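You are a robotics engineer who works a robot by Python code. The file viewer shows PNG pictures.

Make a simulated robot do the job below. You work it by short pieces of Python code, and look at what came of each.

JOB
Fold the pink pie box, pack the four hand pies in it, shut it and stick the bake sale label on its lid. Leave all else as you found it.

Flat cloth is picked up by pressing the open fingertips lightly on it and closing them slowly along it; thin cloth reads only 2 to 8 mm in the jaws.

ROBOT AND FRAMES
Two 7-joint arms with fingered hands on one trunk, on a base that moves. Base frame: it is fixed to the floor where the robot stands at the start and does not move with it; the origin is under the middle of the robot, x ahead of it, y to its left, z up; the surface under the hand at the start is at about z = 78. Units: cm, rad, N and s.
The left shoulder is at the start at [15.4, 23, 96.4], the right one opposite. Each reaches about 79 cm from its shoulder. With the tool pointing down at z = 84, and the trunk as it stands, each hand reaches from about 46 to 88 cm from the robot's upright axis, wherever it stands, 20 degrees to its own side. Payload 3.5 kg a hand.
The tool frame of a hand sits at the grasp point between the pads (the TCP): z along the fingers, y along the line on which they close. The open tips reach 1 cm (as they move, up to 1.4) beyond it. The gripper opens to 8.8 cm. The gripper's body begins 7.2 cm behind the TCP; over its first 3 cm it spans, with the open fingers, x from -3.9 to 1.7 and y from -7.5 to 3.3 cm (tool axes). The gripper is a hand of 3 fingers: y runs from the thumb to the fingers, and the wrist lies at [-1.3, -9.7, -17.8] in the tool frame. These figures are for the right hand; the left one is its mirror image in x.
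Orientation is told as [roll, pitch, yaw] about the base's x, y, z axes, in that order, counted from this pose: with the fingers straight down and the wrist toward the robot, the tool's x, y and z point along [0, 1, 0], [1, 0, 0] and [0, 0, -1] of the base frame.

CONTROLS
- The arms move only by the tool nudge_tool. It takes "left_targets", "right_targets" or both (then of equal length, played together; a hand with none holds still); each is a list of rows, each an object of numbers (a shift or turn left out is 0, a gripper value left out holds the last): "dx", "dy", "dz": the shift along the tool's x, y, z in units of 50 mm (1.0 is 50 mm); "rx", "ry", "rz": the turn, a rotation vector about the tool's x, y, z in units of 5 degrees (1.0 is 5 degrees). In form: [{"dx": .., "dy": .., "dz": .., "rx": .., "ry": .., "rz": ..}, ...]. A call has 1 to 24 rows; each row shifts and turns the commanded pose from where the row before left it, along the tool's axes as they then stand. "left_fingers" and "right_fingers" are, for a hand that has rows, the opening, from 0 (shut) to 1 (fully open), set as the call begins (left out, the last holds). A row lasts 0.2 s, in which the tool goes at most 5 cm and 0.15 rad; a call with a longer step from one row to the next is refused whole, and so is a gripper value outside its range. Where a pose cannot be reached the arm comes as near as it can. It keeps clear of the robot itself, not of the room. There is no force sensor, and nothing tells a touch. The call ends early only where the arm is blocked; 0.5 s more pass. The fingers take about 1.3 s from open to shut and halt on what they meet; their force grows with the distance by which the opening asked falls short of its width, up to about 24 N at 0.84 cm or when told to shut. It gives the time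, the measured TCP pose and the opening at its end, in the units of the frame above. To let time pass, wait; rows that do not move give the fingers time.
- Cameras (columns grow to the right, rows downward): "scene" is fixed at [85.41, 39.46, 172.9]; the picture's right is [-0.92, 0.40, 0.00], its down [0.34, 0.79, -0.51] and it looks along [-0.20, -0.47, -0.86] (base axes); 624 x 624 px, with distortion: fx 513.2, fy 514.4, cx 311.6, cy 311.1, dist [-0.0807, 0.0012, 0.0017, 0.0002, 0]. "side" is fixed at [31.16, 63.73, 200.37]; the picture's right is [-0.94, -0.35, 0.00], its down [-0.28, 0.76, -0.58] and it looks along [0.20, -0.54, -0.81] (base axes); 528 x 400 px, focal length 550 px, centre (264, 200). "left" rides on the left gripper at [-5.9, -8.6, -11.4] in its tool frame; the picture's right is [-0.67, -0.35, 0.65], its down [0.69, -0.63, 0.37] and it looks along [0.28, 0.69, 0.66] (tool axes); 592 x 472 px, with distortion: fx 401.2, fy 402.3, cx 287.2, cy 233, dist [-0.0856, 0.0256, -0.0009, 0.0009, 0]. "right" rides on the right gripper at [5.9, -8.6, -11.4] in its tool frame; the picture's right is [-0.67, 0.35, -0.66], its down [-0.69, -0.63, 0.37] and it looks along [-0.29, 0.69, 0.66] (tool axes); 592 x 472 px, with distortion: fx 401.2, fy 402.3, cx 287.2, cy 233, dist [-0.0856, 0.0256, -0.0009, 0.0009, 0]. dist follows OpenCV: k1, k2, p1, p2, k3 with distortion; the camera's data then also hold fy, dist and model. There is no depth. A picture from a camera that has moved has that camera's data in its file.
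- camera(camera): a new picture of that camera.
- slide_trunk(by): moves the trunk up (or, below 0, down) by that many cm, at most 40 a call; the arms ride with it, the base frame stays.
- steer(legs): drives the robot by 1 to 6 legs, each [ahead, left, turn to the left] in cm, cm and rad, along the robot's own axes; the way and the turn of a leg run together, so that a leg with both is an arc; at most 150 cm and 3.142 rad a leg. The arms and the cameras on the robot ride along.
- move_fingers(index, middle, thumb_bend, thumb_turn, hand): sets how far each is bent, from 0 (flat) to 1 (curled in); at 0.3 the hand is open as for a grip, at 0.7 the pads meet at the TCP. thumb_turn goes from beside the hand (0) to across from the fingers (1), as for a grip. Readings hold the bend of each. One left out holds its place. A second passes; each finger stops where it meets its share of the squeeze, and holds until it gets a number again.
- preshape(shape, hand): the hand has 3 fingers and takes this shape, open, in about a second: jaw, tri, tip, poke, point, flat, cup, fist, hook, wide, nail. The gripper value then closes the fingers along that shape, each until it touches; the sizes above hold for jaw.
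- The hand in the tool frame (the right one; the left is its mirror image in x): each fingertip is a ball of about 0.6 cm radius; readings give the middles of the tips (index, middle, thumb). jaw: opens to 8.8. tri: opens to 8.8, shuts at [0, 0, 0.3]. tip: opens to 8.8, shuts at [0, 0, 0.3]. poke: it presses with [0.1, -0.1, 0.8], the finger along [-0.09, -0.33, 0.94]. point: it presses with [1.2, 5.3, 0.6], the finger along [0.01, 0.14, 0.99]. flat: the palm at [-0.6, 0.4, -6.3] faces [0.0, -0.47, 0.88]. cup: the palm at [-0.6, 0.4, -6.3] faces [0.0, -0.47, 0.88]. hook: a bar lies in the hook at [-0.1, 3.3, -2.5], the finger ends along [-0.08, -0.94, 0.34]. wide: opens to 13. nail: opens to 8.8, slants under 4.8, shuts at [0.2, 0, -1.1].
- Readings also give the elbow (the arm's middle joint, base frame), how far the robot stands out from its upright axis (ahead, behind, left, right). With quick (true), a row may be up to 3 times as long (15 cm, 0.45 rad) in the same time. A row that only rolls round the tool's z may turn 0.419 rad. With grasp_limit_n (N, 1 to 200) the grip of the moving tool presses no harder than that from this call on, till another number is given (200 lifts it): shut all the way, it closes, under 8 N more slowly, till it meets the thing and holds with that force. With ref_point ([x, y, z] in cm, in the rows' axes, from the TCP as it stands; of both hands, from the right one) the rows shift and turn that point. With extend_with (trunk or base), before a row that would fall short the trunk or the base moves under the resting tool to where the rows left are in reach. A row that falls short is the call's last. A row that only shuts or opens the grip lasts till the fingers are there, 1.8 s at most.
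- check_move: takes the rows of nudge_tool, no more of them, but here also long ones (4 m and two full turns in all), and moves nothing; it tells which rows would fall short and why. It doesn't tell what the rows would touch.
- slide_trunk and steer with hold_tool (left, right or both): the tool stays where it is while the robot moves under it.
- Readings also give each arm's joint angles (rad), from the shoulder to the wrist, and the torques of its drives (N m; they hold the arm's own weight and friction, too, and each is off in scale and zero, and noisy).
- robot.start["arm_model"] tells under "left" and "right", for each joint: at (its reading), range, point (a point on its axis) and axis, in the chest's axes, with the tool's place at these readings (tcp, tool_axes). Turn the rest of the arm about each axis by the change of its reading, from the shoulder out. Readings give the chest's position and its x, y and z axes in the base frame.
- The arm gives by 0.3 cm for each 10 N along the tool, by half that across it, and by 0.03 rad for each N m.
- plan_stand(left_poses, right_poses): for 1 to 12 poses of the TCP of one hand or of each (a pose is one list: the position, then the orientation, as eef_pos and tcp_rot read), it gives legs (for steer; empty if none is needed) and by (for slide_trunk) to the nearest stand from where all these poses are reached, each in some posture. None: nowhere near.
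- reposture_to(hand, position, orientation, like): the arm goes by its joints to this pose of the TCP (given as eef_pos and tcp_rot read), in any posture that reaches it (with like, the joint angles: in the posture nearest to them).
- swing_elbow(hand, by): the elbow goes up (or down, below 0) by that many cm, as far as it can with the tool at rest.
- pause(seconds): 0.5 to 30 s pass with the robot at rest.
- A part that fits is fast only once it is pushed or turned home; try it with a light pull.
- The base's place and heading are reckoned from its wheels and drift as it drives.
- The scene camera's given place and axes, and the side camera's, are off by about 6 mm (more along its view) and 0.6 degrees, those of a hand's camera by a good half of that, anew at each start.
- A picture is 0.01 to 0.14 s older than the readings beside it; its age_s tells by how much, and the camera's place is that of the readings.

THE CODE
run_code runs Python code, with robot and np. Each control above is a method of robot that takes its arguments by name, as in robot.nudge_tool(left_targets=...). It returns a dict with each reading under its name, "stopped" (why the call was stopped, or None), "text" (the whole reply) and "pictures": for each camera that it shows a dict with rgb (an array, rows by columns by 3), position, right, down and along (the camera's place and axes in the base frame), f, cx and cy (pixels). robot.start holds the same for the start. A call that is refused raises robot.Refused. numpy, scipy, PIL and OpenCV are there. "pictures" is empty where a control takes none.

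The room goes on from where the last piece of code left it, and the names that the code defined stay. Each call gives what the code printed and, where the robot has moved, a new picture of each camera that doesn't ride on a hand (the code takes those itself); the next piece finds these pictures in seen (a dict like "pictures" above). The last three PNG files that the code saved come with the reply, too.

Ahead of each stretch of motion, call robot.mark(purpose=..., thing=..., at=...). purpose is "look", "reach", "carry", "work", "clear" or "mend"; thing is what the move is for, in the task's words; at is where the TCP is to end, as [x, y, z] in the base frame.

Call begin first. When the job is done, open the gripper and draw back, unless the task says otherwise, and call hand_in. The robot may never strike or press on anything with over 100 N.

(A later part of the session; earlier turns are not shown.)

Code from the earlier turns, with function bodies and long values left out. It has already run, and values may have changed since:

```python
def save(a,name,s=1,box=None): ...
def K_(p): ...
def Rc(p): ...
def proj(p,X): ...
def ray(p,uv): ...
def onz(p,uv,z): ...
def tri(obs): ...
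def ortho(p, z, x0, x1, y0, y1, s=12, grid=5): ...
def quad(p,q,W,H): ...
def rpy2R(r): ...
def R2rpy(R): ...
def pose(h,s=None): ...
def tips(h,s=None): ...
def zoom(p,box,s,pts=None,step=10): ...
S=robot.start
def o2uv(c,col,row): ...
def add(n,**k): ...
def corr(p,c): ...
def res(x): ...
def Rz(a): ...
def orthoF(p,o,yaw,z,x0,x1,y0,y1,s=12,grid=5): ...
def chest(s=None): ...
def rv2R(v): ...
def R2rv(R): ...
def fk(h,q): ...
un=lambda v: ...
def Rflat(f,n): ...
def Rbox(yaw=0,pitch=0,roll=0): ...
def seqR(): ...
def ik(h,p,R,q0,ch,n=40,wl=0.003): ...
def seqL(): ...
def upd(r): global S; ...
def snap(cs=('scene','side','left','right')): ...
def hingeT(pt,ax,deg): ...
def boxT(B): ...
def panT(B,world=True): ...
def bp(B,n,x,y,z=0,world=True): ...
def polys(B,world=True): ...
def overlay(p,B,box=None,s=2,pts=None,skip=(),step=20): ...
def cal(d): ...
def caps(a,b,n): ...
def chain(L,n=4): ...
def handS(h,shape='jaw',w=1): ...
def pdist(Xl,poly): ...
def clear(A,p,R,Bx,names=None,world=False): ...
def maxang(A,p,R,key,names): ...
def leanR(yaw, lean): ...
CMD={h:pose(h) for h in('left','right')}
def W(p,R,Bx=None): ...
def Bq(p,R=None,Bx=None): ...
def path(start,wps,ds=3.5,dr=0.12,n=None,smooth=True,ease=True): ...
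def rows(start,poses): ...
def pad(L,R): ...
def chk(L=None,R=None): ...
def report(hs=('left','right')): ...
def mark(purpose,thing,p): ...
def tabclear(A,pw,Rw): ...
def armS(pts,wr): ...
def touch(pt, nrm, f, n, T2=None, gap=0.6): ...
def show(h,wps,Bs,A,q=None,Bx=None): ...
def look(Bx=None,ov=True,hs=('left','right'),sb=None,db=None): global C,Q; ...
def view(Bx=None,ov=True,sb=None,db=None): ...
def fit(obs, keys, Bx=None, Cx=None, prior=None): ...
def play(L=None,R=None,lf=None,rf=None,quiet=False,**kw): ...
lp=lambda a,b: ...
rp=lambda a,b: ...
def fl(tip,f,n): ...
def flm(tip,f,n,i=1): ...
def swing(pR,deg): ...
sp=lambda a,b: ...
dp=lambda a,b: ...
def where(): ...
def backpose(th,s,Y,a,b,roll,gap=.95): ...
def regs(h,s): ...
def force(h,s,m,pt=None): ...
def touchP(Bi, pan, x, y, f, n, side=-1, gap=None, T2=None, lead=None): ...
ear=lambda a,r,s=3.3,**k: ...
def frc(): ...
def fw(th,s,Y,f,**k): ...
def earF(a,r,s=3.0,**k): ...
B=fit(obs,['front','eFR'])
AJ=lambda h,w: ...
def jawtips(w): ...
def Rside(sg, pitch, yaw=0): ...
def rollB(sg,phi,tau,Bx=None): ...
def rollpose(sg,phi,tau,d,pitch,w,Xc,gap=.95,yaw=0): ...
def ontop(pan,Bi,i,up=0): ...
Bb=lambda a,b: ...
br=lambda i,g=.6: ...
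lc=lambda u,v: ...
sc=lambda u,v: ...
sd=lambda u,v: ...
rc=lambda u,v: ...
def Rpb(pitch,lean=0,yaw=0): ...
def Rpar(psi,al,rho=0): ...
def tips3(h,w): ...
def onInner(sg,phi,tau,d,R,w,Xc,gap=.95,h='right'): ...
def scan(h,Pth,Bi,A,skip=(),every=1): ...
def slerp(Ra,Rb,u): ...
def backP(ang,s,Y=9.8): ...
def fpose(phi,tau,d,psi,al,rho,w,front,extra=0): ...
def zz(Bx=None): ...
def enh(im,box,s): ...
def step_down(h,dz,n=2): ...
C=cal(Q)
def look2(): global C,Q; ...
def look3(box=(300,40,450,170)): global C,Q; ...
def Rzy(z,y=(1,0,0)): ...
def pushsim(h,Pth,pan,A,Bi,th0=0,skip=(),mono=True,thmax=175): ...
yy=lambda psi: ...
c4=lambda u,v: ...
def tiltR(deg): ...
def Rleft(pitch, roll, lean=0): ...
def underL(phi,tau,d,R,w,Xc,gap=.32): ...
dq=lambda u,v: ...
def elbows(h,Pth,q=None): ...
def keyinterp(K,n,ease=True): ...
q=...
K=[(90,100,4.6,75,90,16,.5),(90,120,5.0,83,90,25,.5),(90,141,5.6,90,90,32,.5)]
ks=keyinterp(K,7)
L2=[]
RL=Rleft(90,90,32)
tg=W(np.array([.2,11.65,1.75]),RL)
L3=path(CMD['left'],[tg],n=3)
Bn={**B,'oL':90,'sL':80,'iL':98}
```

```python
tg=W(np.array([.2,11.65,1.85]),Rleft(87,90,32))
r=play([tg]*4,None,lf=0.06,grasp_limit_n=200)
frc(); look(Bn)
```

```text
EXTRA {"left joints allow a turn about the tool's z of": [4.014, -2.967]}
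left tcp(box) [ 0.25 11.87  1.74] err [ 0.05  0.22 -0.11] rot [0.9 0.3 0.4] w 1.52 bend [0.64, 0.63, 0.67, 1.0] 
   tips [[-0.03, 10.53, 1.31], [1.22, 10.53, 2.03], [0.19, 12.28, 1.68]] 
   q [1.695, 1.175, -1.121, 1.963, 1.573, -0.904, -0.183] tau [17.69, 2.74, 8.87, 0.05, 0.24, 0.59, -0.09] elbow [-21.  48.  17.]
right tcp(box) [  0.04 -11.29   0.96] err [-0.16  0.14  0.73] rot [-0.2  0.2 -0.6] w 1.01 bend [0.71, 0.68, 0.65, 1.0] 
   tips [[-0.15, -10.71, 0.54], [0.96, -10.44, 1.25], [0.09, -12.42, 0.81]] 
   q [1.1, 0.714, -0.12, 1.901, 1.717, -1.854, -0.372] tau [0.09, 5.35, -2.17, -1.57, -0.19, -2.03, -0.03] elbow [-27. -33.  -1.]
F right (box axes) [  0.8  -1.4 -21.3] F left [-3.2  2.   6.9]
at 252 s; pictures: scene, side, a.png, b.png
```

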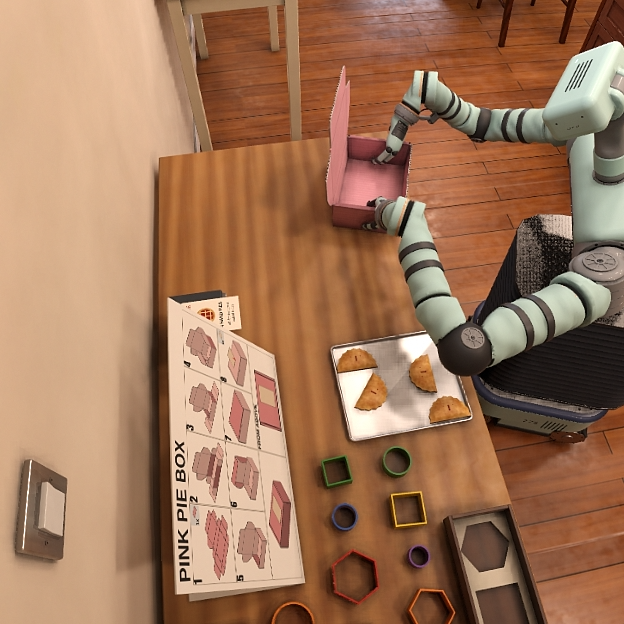

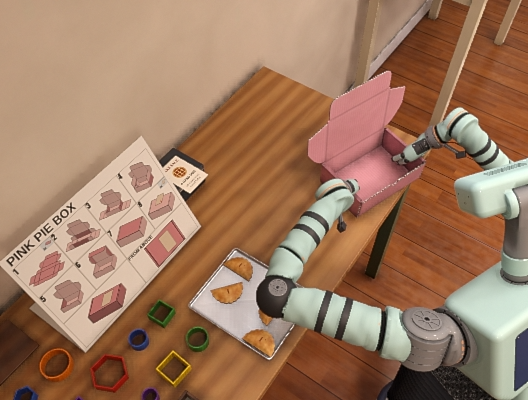

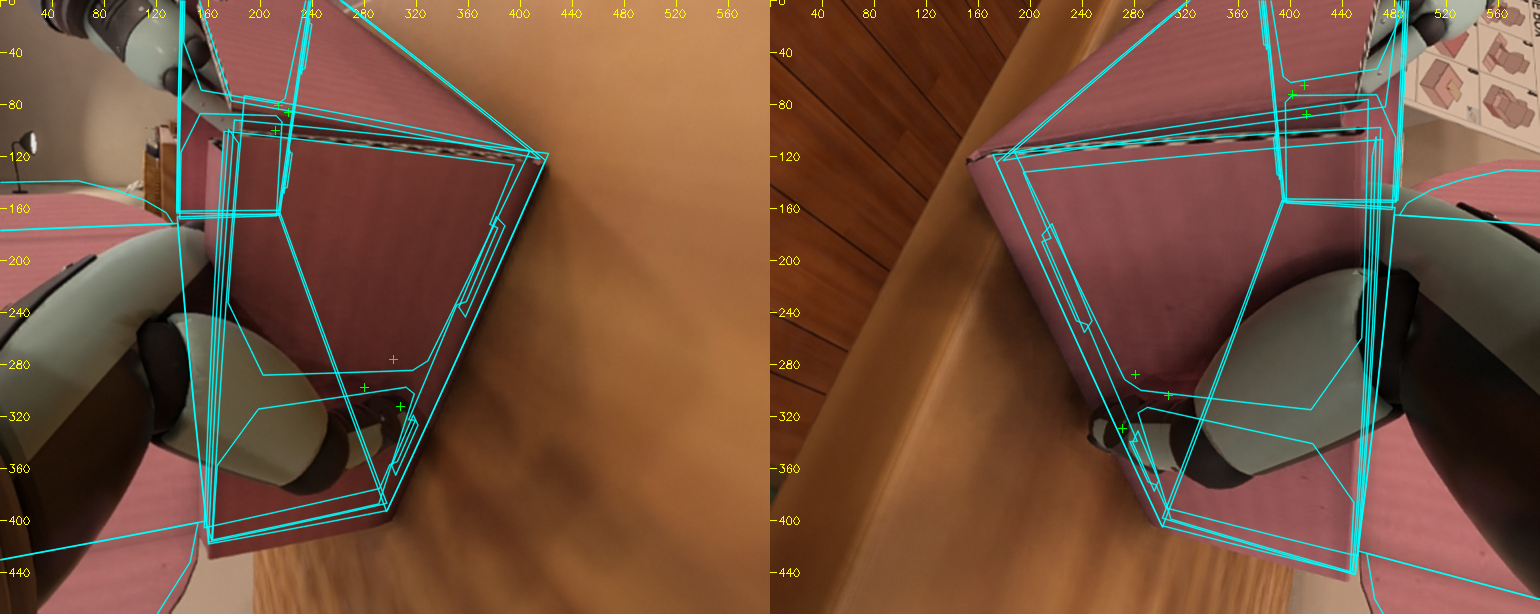

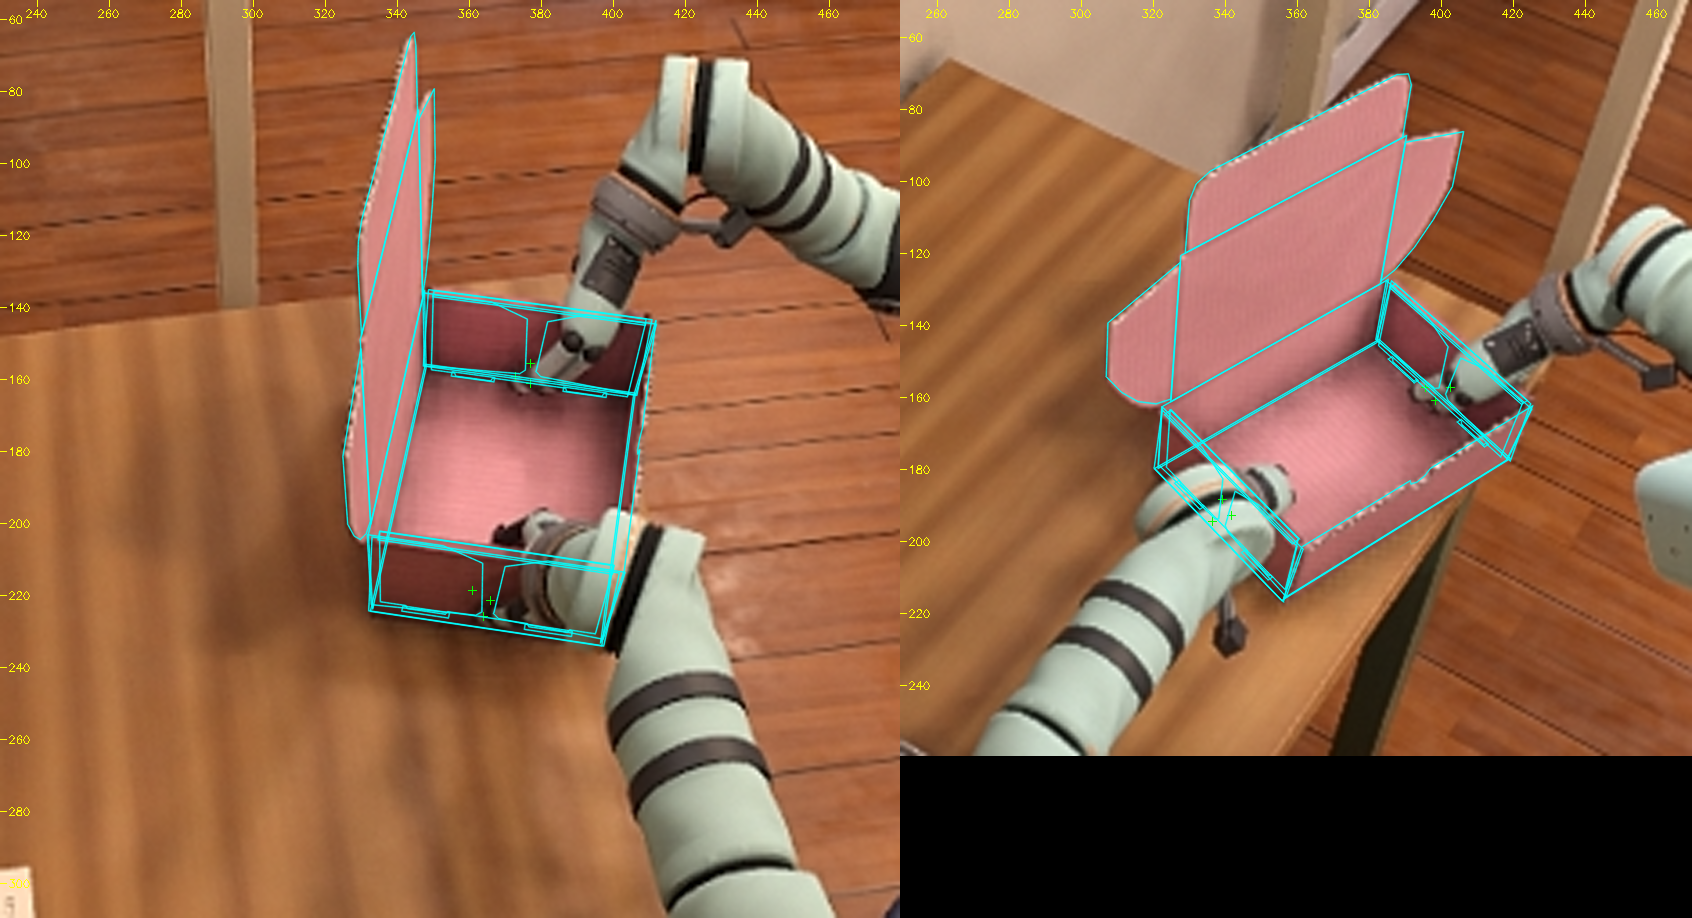

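```python
tg=W(np.array([.25,11.62,-.05]),Rleft(89,90,32))
mark('work','left inner wall tabs into their slots',tg[0])
r=play(path(CMD['left'],[tg],n=5)+[tg],None,lf=0.1)
frc(); Bn={**B,'oL':90,'sL':88,'iL':92}; look(Bn)
save(np.hstack([enh(C['left']['rgb'],(120,60,280,220),4),enh(C['right']['rgb'],(380,60,540,220),4)]),'c.png')
```

```text
EXTRA {"left joints allow a turn about the tool's z of": [4.014, -2.967]}
left tcp(box) [-0.18 11.63  1.43] err [-0.43  0.01  1.48] rot [-0.3  1.4  0.7] w 1.6 bend [0.66, 0.65, 0.66, 1.0] 
   tips [[-0.4, 10.41, 1.2], [0.84, 10.4, 1.77], [-0.04, 12.26, 1.42]] 
   q [1.703, 1.155, -1.133, 1.941, 1.593, -0.929, -0.182] tau [-6.9, -2.54, -12.9, 1.86, 1.17, -1.67, -0.46] elbow [-21.  47.  17.]
right tcp(box) [  0.06 -11.39   0.98] err [-0.15  0.04  0.75] rot [-0.2  0.1 -0.5] w 1.01 bend [0.71, 0.68, 0.65, 1.0] 
   tips [[-0.14, -10.81, 0.56], [0.98, -10.54, 1.27], [0.11, -12.52, 0.83]] 
   q [1.1, 0.707, -0.12, 1.887, 1.712, -1.852, -0.382] tau [-0.38, 5.15, -2.87, -0.86, 0.36, -2.17, 0.12] elbow [-27. -33.  -1.]
F right (box axes) [ -4.   -2.  -21.1] F left [ 12.5 -16.3 -46.1]
at 253 s; pictures: scene, side, a.png, b.png, c.png
```

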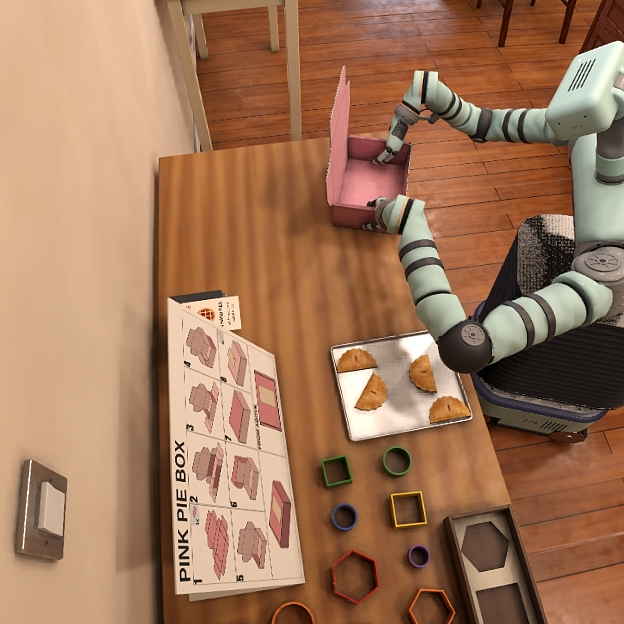

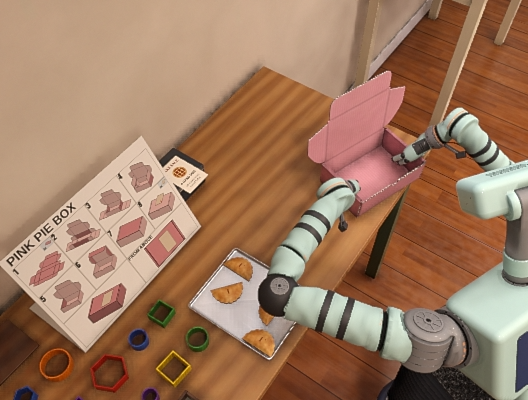

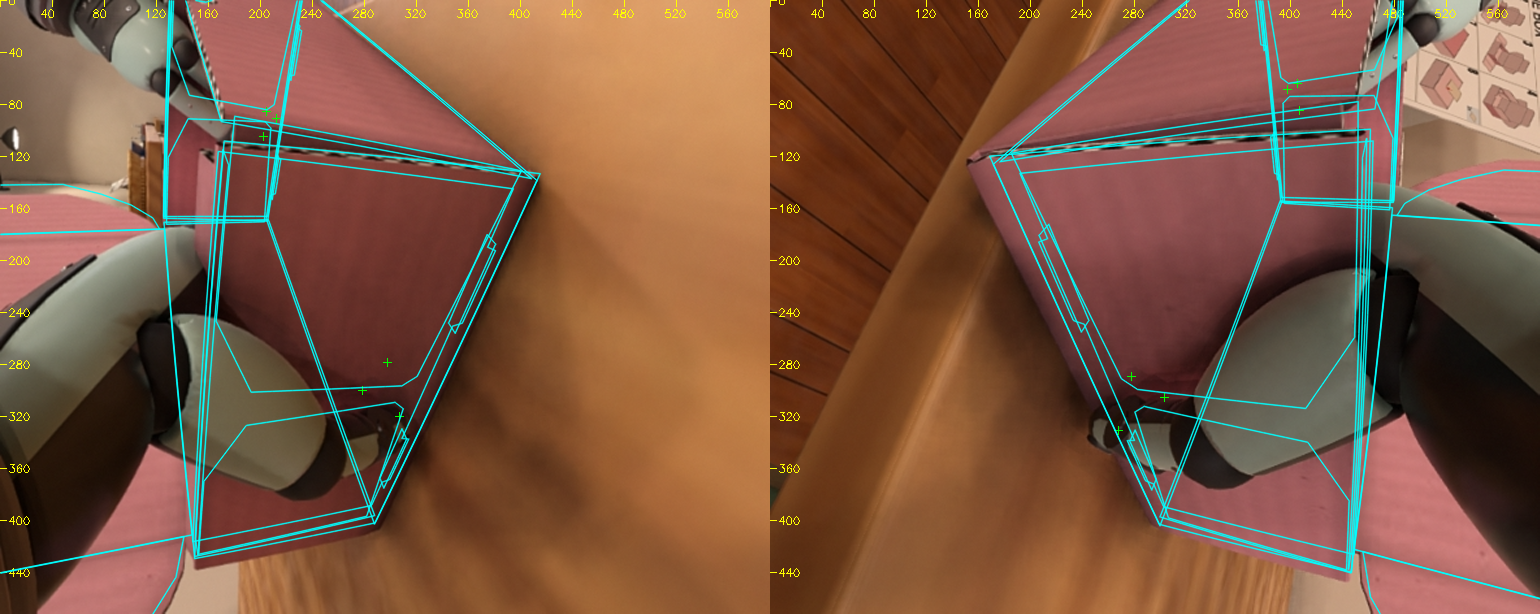

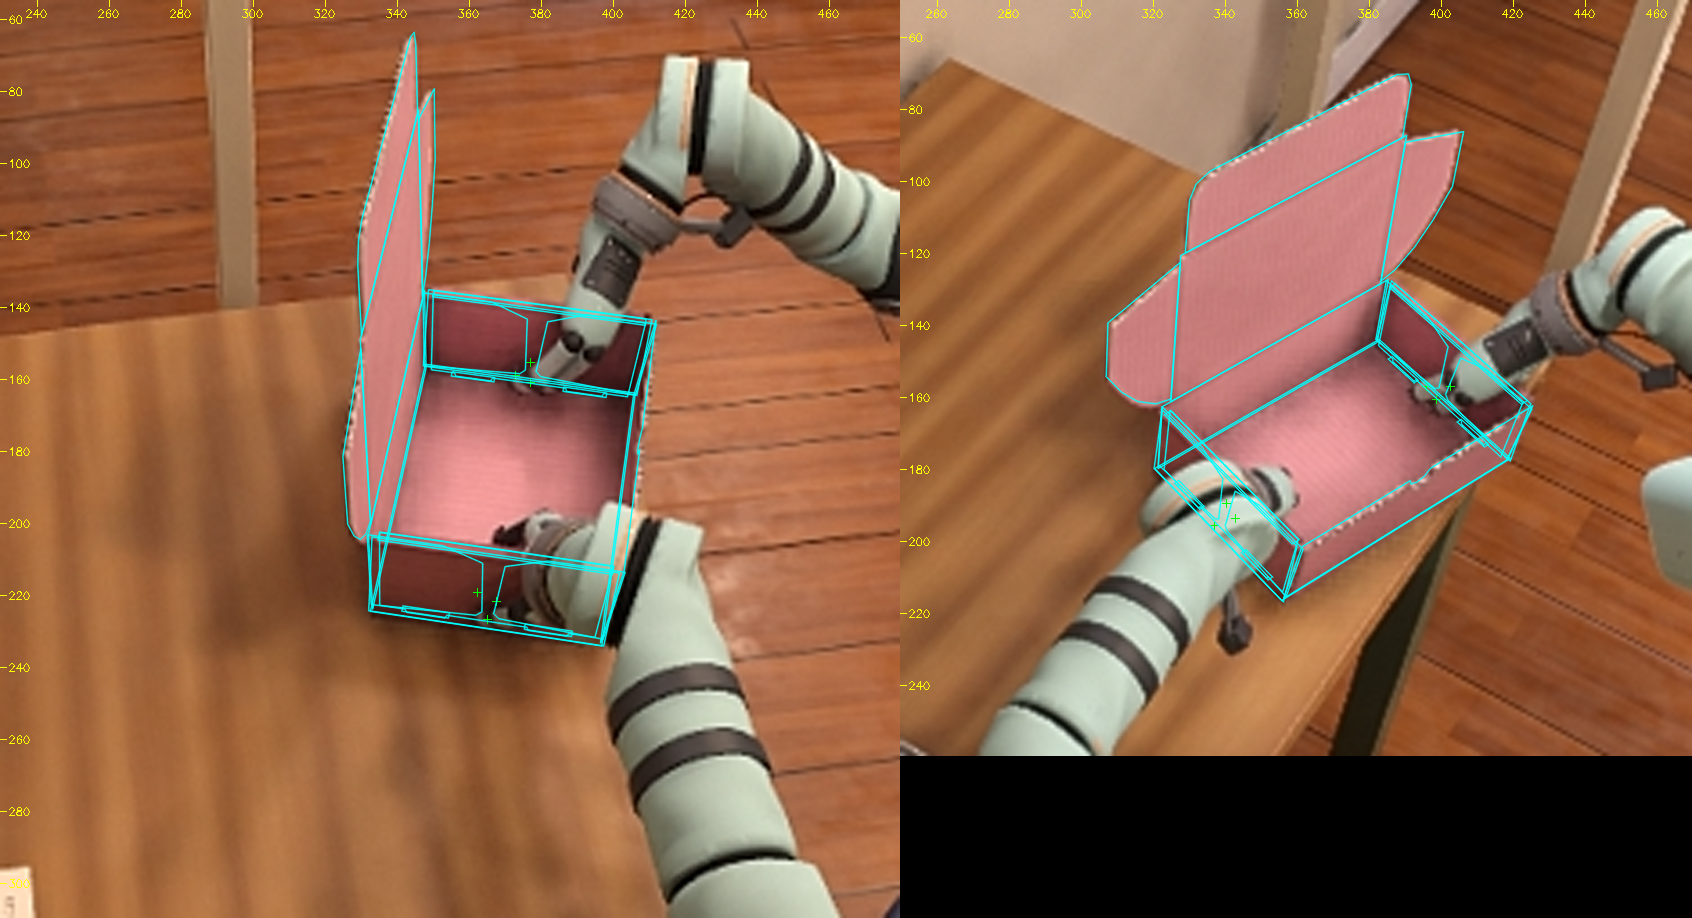

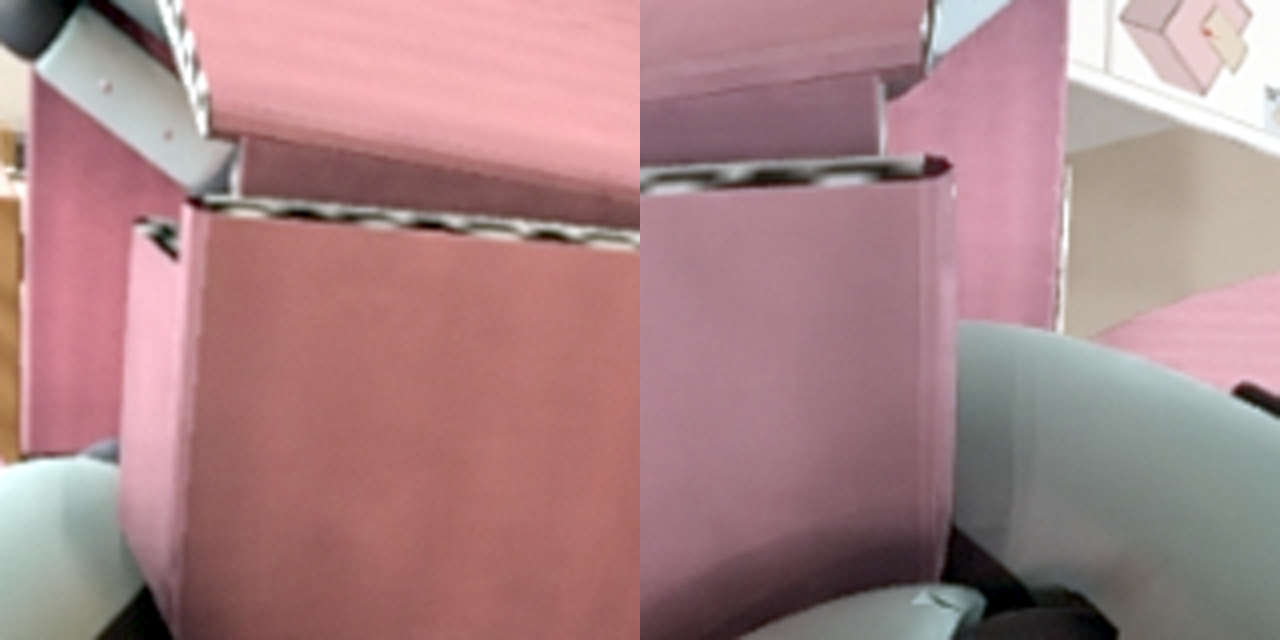

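```python
tg=W(np.array([.15,11.65,1.7]),Rleft(89,90,32))
r=play(path(CMD['left'],[tg],n=2),None,quiet=True)
r=play([tg]*3,None,lf=0.03)
frc(); look(Bn)
save(np.hstack([enh(C['left']['rgb'],(120,60,280,220),4),enh(C['right']['rgb'],(380,60,540,220),4)]),'c.png')
```

```text
EXTRA {"left joints allow a turn about the tool's z of": [4.014, -2.967]}
EXTRA {"left joints allow a turn about the tool's z of": [4.014, -2.967]}
left tcp(box) [ 0.1  11.75  1.84] err [-0.05  0.1   0.14] rot [0.3 0.1 0.3] w 1.15 bend [0.67, 0.65, 0.68, 1.0] 
   tips [[-0.27, 10.5, 1.51], [0.86, 10.58, 1.99], [0.09, 12.08, 1.75]] 
   q [1.709, 1.166, -1.127, 1.962, 1.578, -0.935, -0.176] tau [17.12, 3.35, 8.72, -0.06, 0.07, 0.43, -0.13] elbow [-21.  47.  17.]
right tcp(box) [  0.09 -11.39   0.99] err [-0.12  0.04  0.76] rot [-0.3  0.1 -0.6] w 1.08 bend [0.71, 0.69, 0.64, 1.0] 
   tips [[-0.11, -10.81, 0.57], [1.03, -10.6, 1.23], [0.11, -12.57, 0.87]] 
   q [1.1, 0.714, -0.12, 1.902, 1.717, -1.855, -0.37] tau [1.1, 4.95, -1.69, -1.56, -0.25, -1.88, -0.04] elbow [-27. -33.  -1.]
F right (box axes) [  1.9  -1.  -20.1] F left [-2.7  2.5  6.7]
at 255 s; pictures: scene, side, a.png, b.png, c.png
```

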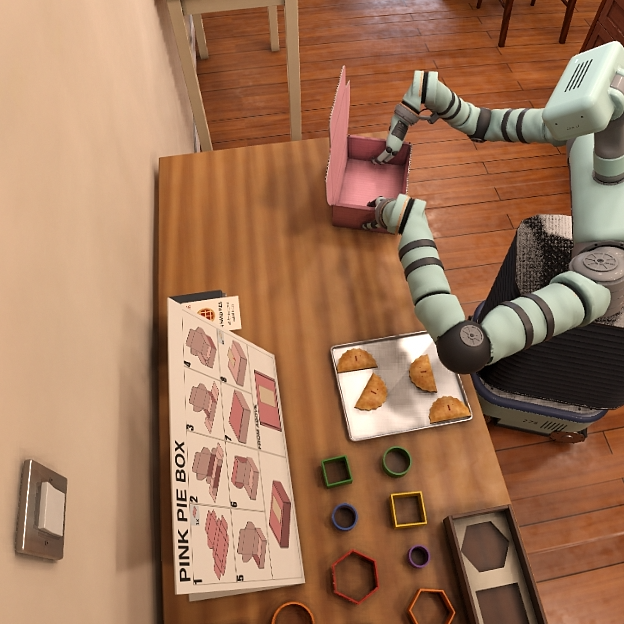

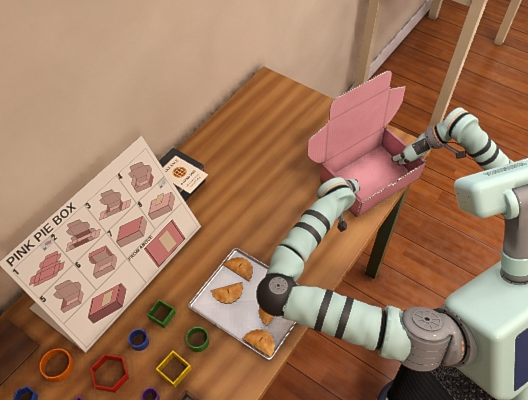

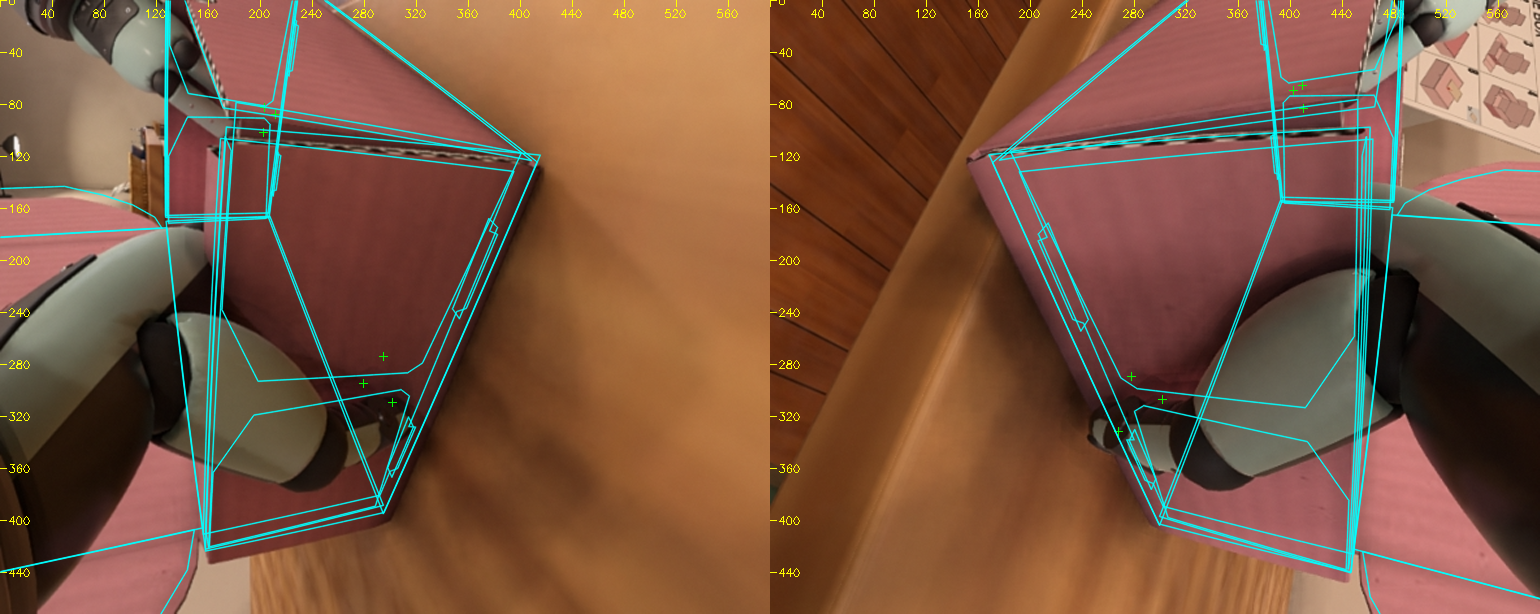

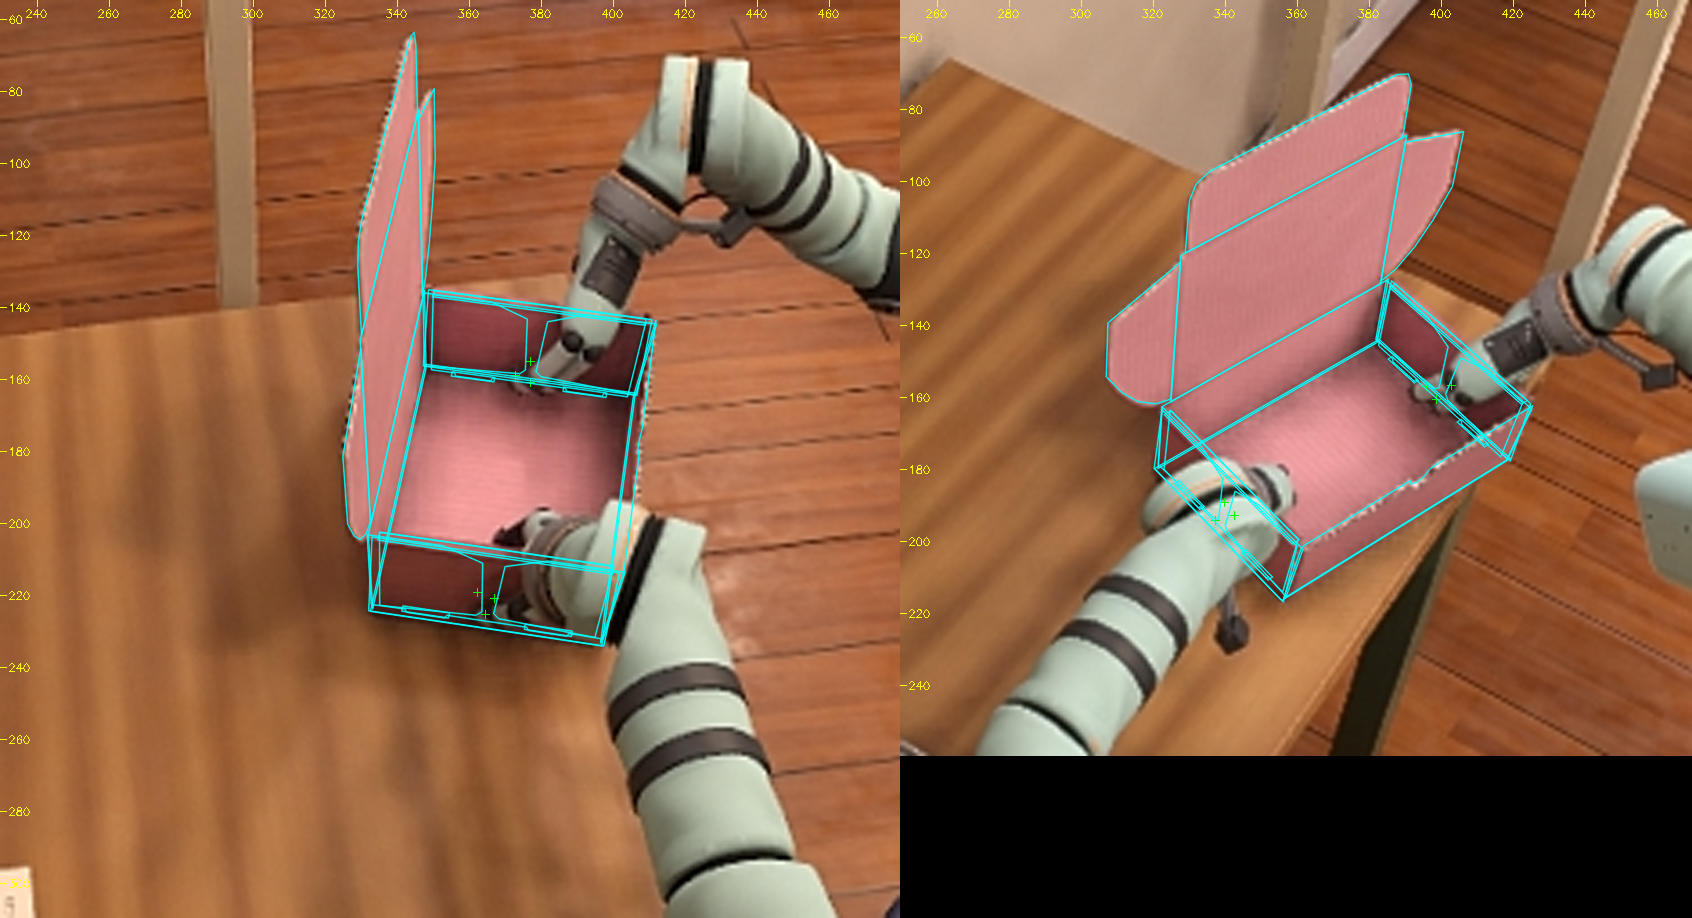

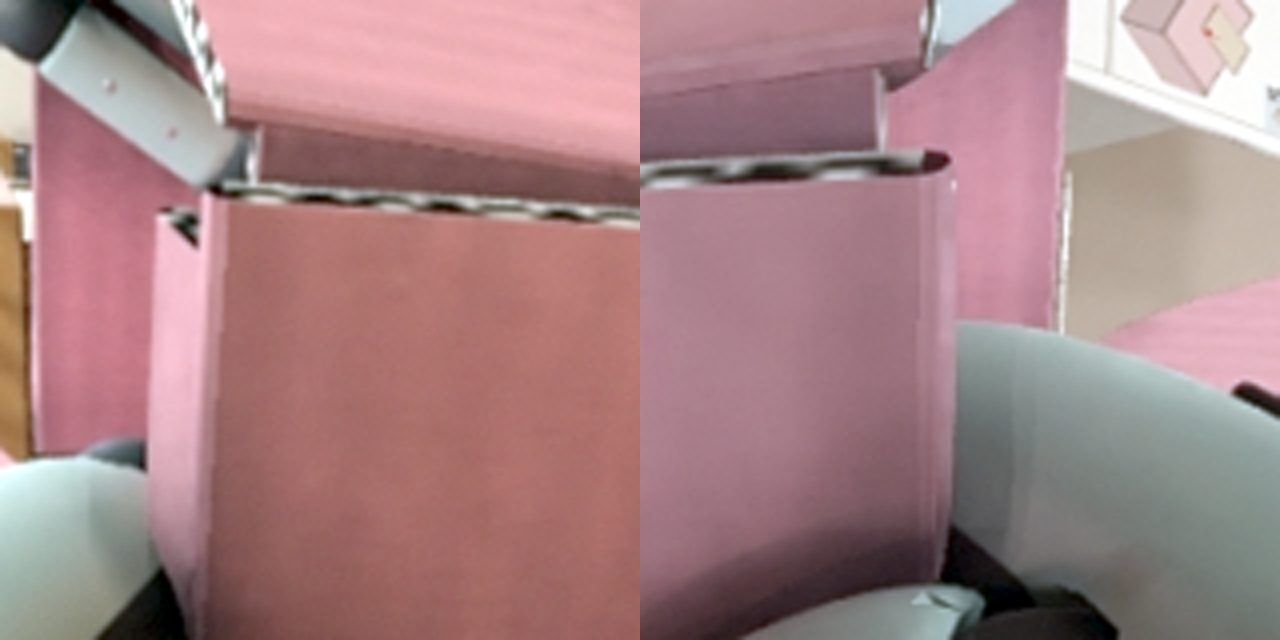

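```python
tg=W(np.array([.2,11.65,.3]),Rleft(89,90,32))
r=play(path(CMD['left'],[tg],n=4)+[tg],None)
frc(); look(Bn)
save(np.hstack([enh(C['left']['rgb'],(120,60,280,220),4),enh(C['right']['rgb'],(380,60,540,220),4)]),'c.png')
```

```text
EXTRA {"left joints allow a turn about the tool's z of": [4.014, -2.967]}
left tcp(box) [-0.05 11.75  1.45] err [-0.25  0.1   1.15] rot [-0.1  0.5  0.6] w 1.14 bend [0.68, 0.66, 0.69, 1.0] 
   tips [[-0.3, 10.6, 1.22], [0.88, 10.71, 1.67], [0.11, 12.26, 1.49]] 
   q [1.7, 1.157, -1.127, 1.951, 1.573, -0.93, -0.173] tau [-1.56, -1.55, -8.06, 2.06, 1.25, -0.99, -0.21] elbow [-21.  47.  16.]
right tcp(box) [  0.04 -11.39   0.95] err [-0.17  0.04  0.72] rot [-0.1  0.3 -0.6] w 1.06 bend [0.71, 0.68, 0.64, 1.0] 
   tips [[-0.24, -10.88, 0.52], [1.01, -10.59, 1.12], [0.07, -12.66, 0.89]] 
   q [1.1, 0.709, -0.122, 1.888, 1.716, -1.854, -0.379] tau [0.95, 5.11, -2.54, -0.91, 0.02, -1.95, 0.01] elbow [-27. -33.  -1.]
F right (box axes) [ -0.5  -1.4 -20. ] F left [  7.2 -12.3 -33.7]
at 257 s; pictures: scene, side, a.png, b.png, c.png
```

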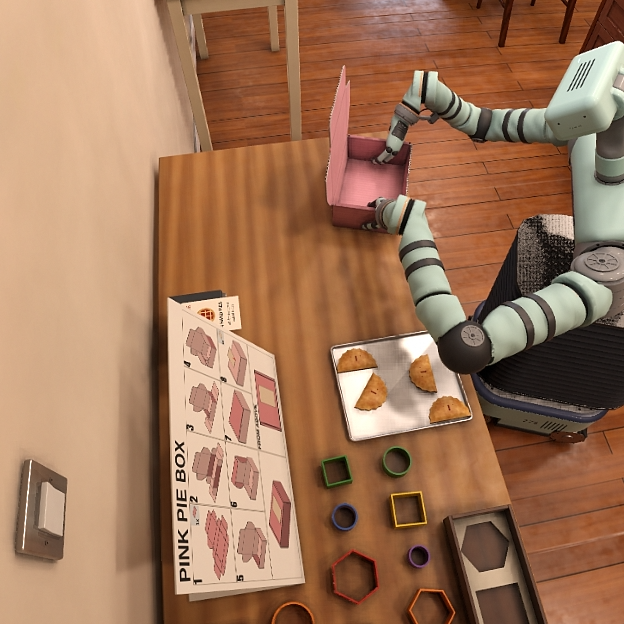

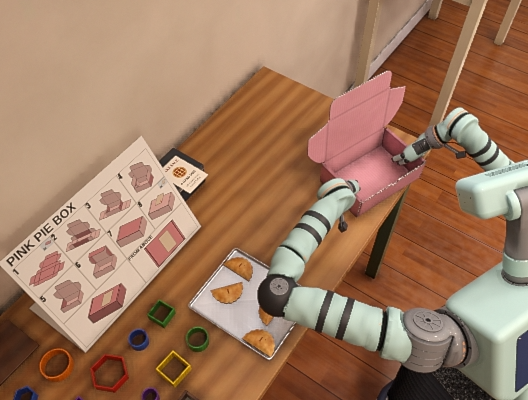

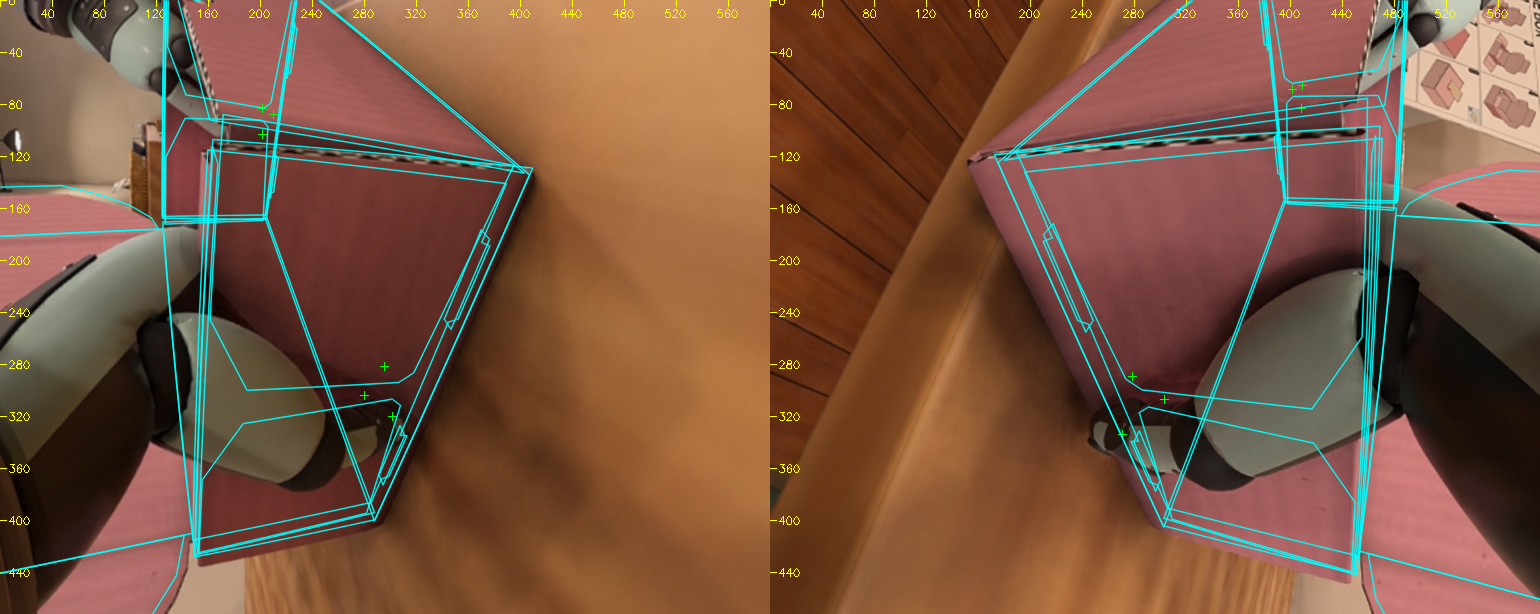

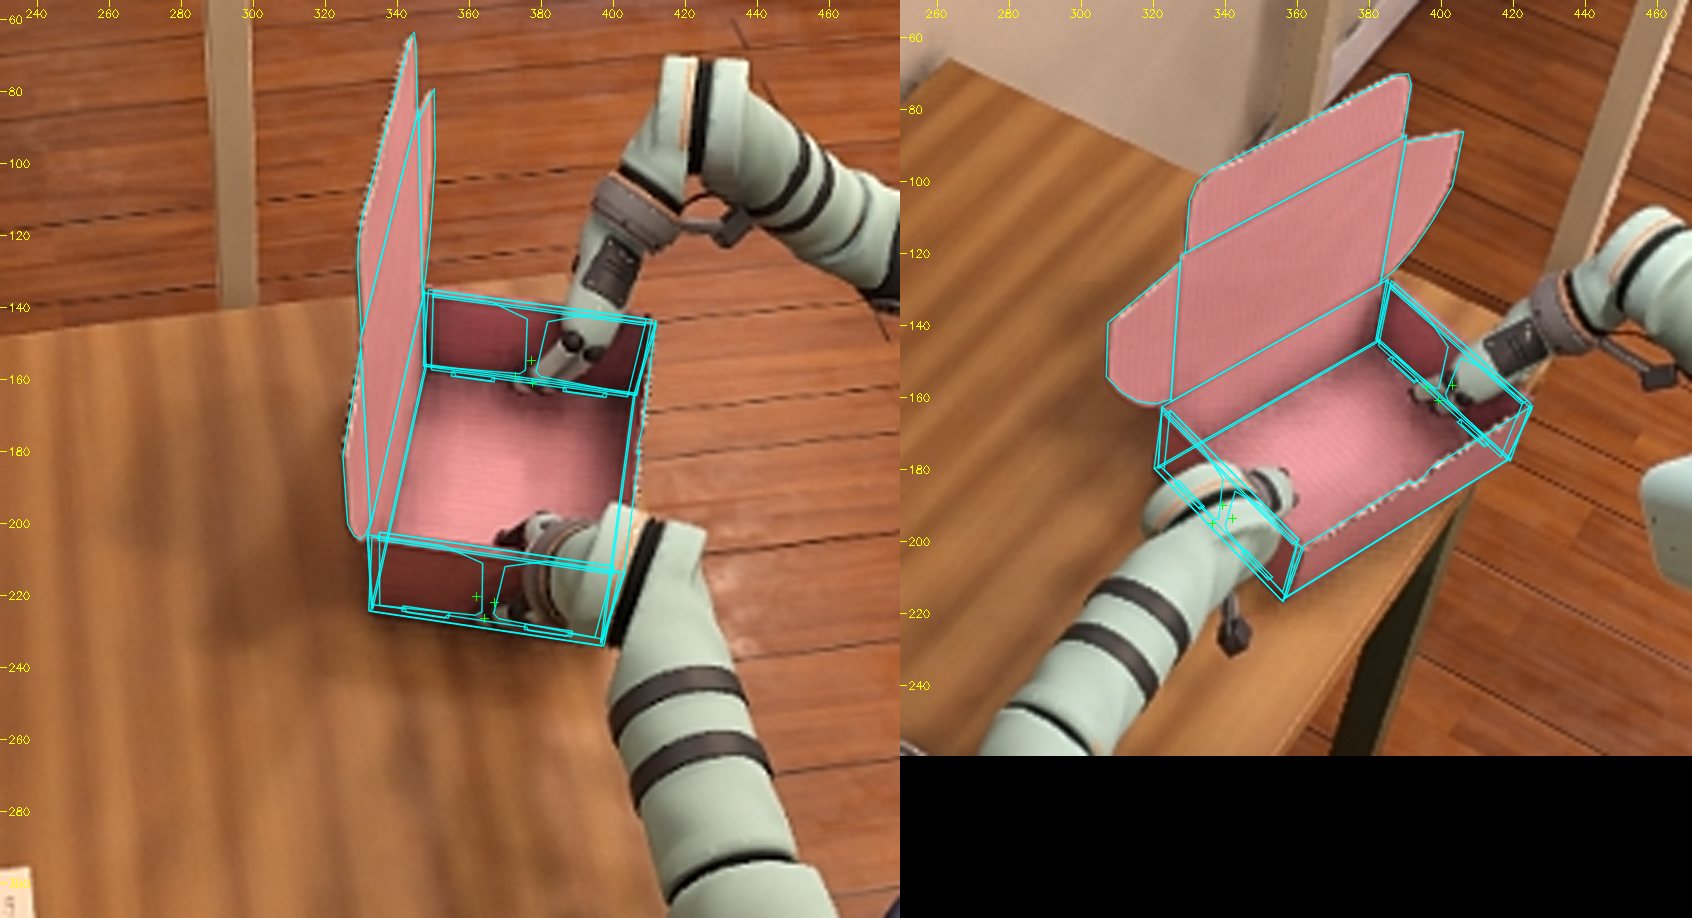

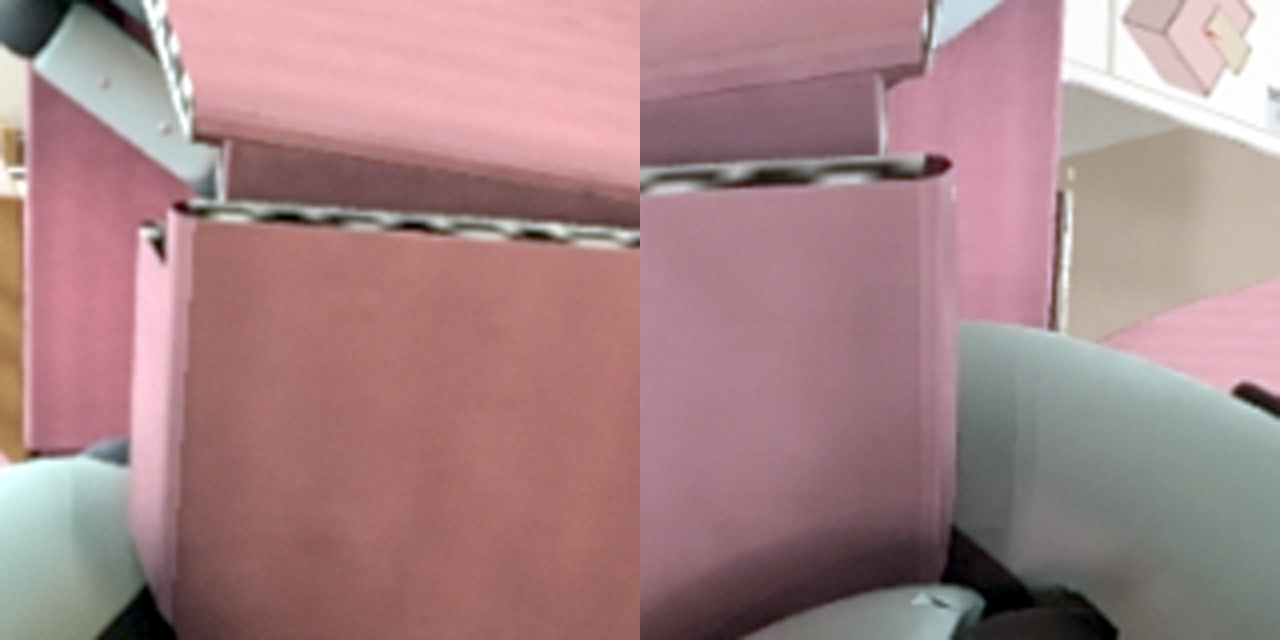

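```python
tg=W(np.array([.2,11.55,.15]),Rleft(90,90,32))
r=play([tg]*4,None,lf=0.11)
frc(); look(Bn)
save(np.hstack([enh(C['left']['rgb'],(120,60,280,220),4),enh(C['right']['rgb'],(380,60,540,220),4)]),'c.png')
```

```text
EXTRA {"left joints allow a turn about the tool's z of": [4.014, -2.967]}
left tcp(box) [-0.14 11.55  1.22] err [-0.34  0.    1.07] rot [-0.1  0.9  0.3] w 1.25 bend [0.63, 0.67, 0.67, 1.0] 
   tips [[-0.42, 10.05, 0.94], [0.76, 10.59, 1.49], [0.11, 12.32, 1.15]] 
   q [1.707, 1.147, -1.136, 1.946, 1.578, -0.946, -0.169] tau [3.81, 0.36, -3.57, 0.81, 0.48, -0.91, -0.3] elbow [-21.  47.  17.]
right tcp(box) [  0.06 -11.42   0.98] err [-0.15  0.    0.75] rot [-0.3  0.2 -0.8] w 0.95 bend [0.71, 0.68, 0.65, 1.0] 
   tips [[-0.21, -10.92, 0.55], [1.03, -10.62, 1.15], [0.15, -12.71, 0.83]] 
   q [1.1, 0.71, -0.122, 1.894, 1.714, -1.855, -0.374] tau [0.41, 4.86, -1.67, -0.68, 0.0, -1.85, -0.03] elbow [-27. -33.  -1.]
F right (box axes) [ -0.5  -1.3 -19. ] F left [  6.6  -6.6 -22.8]
at 258 s; pictures: scene, side, a.png, b.png, c.png
```

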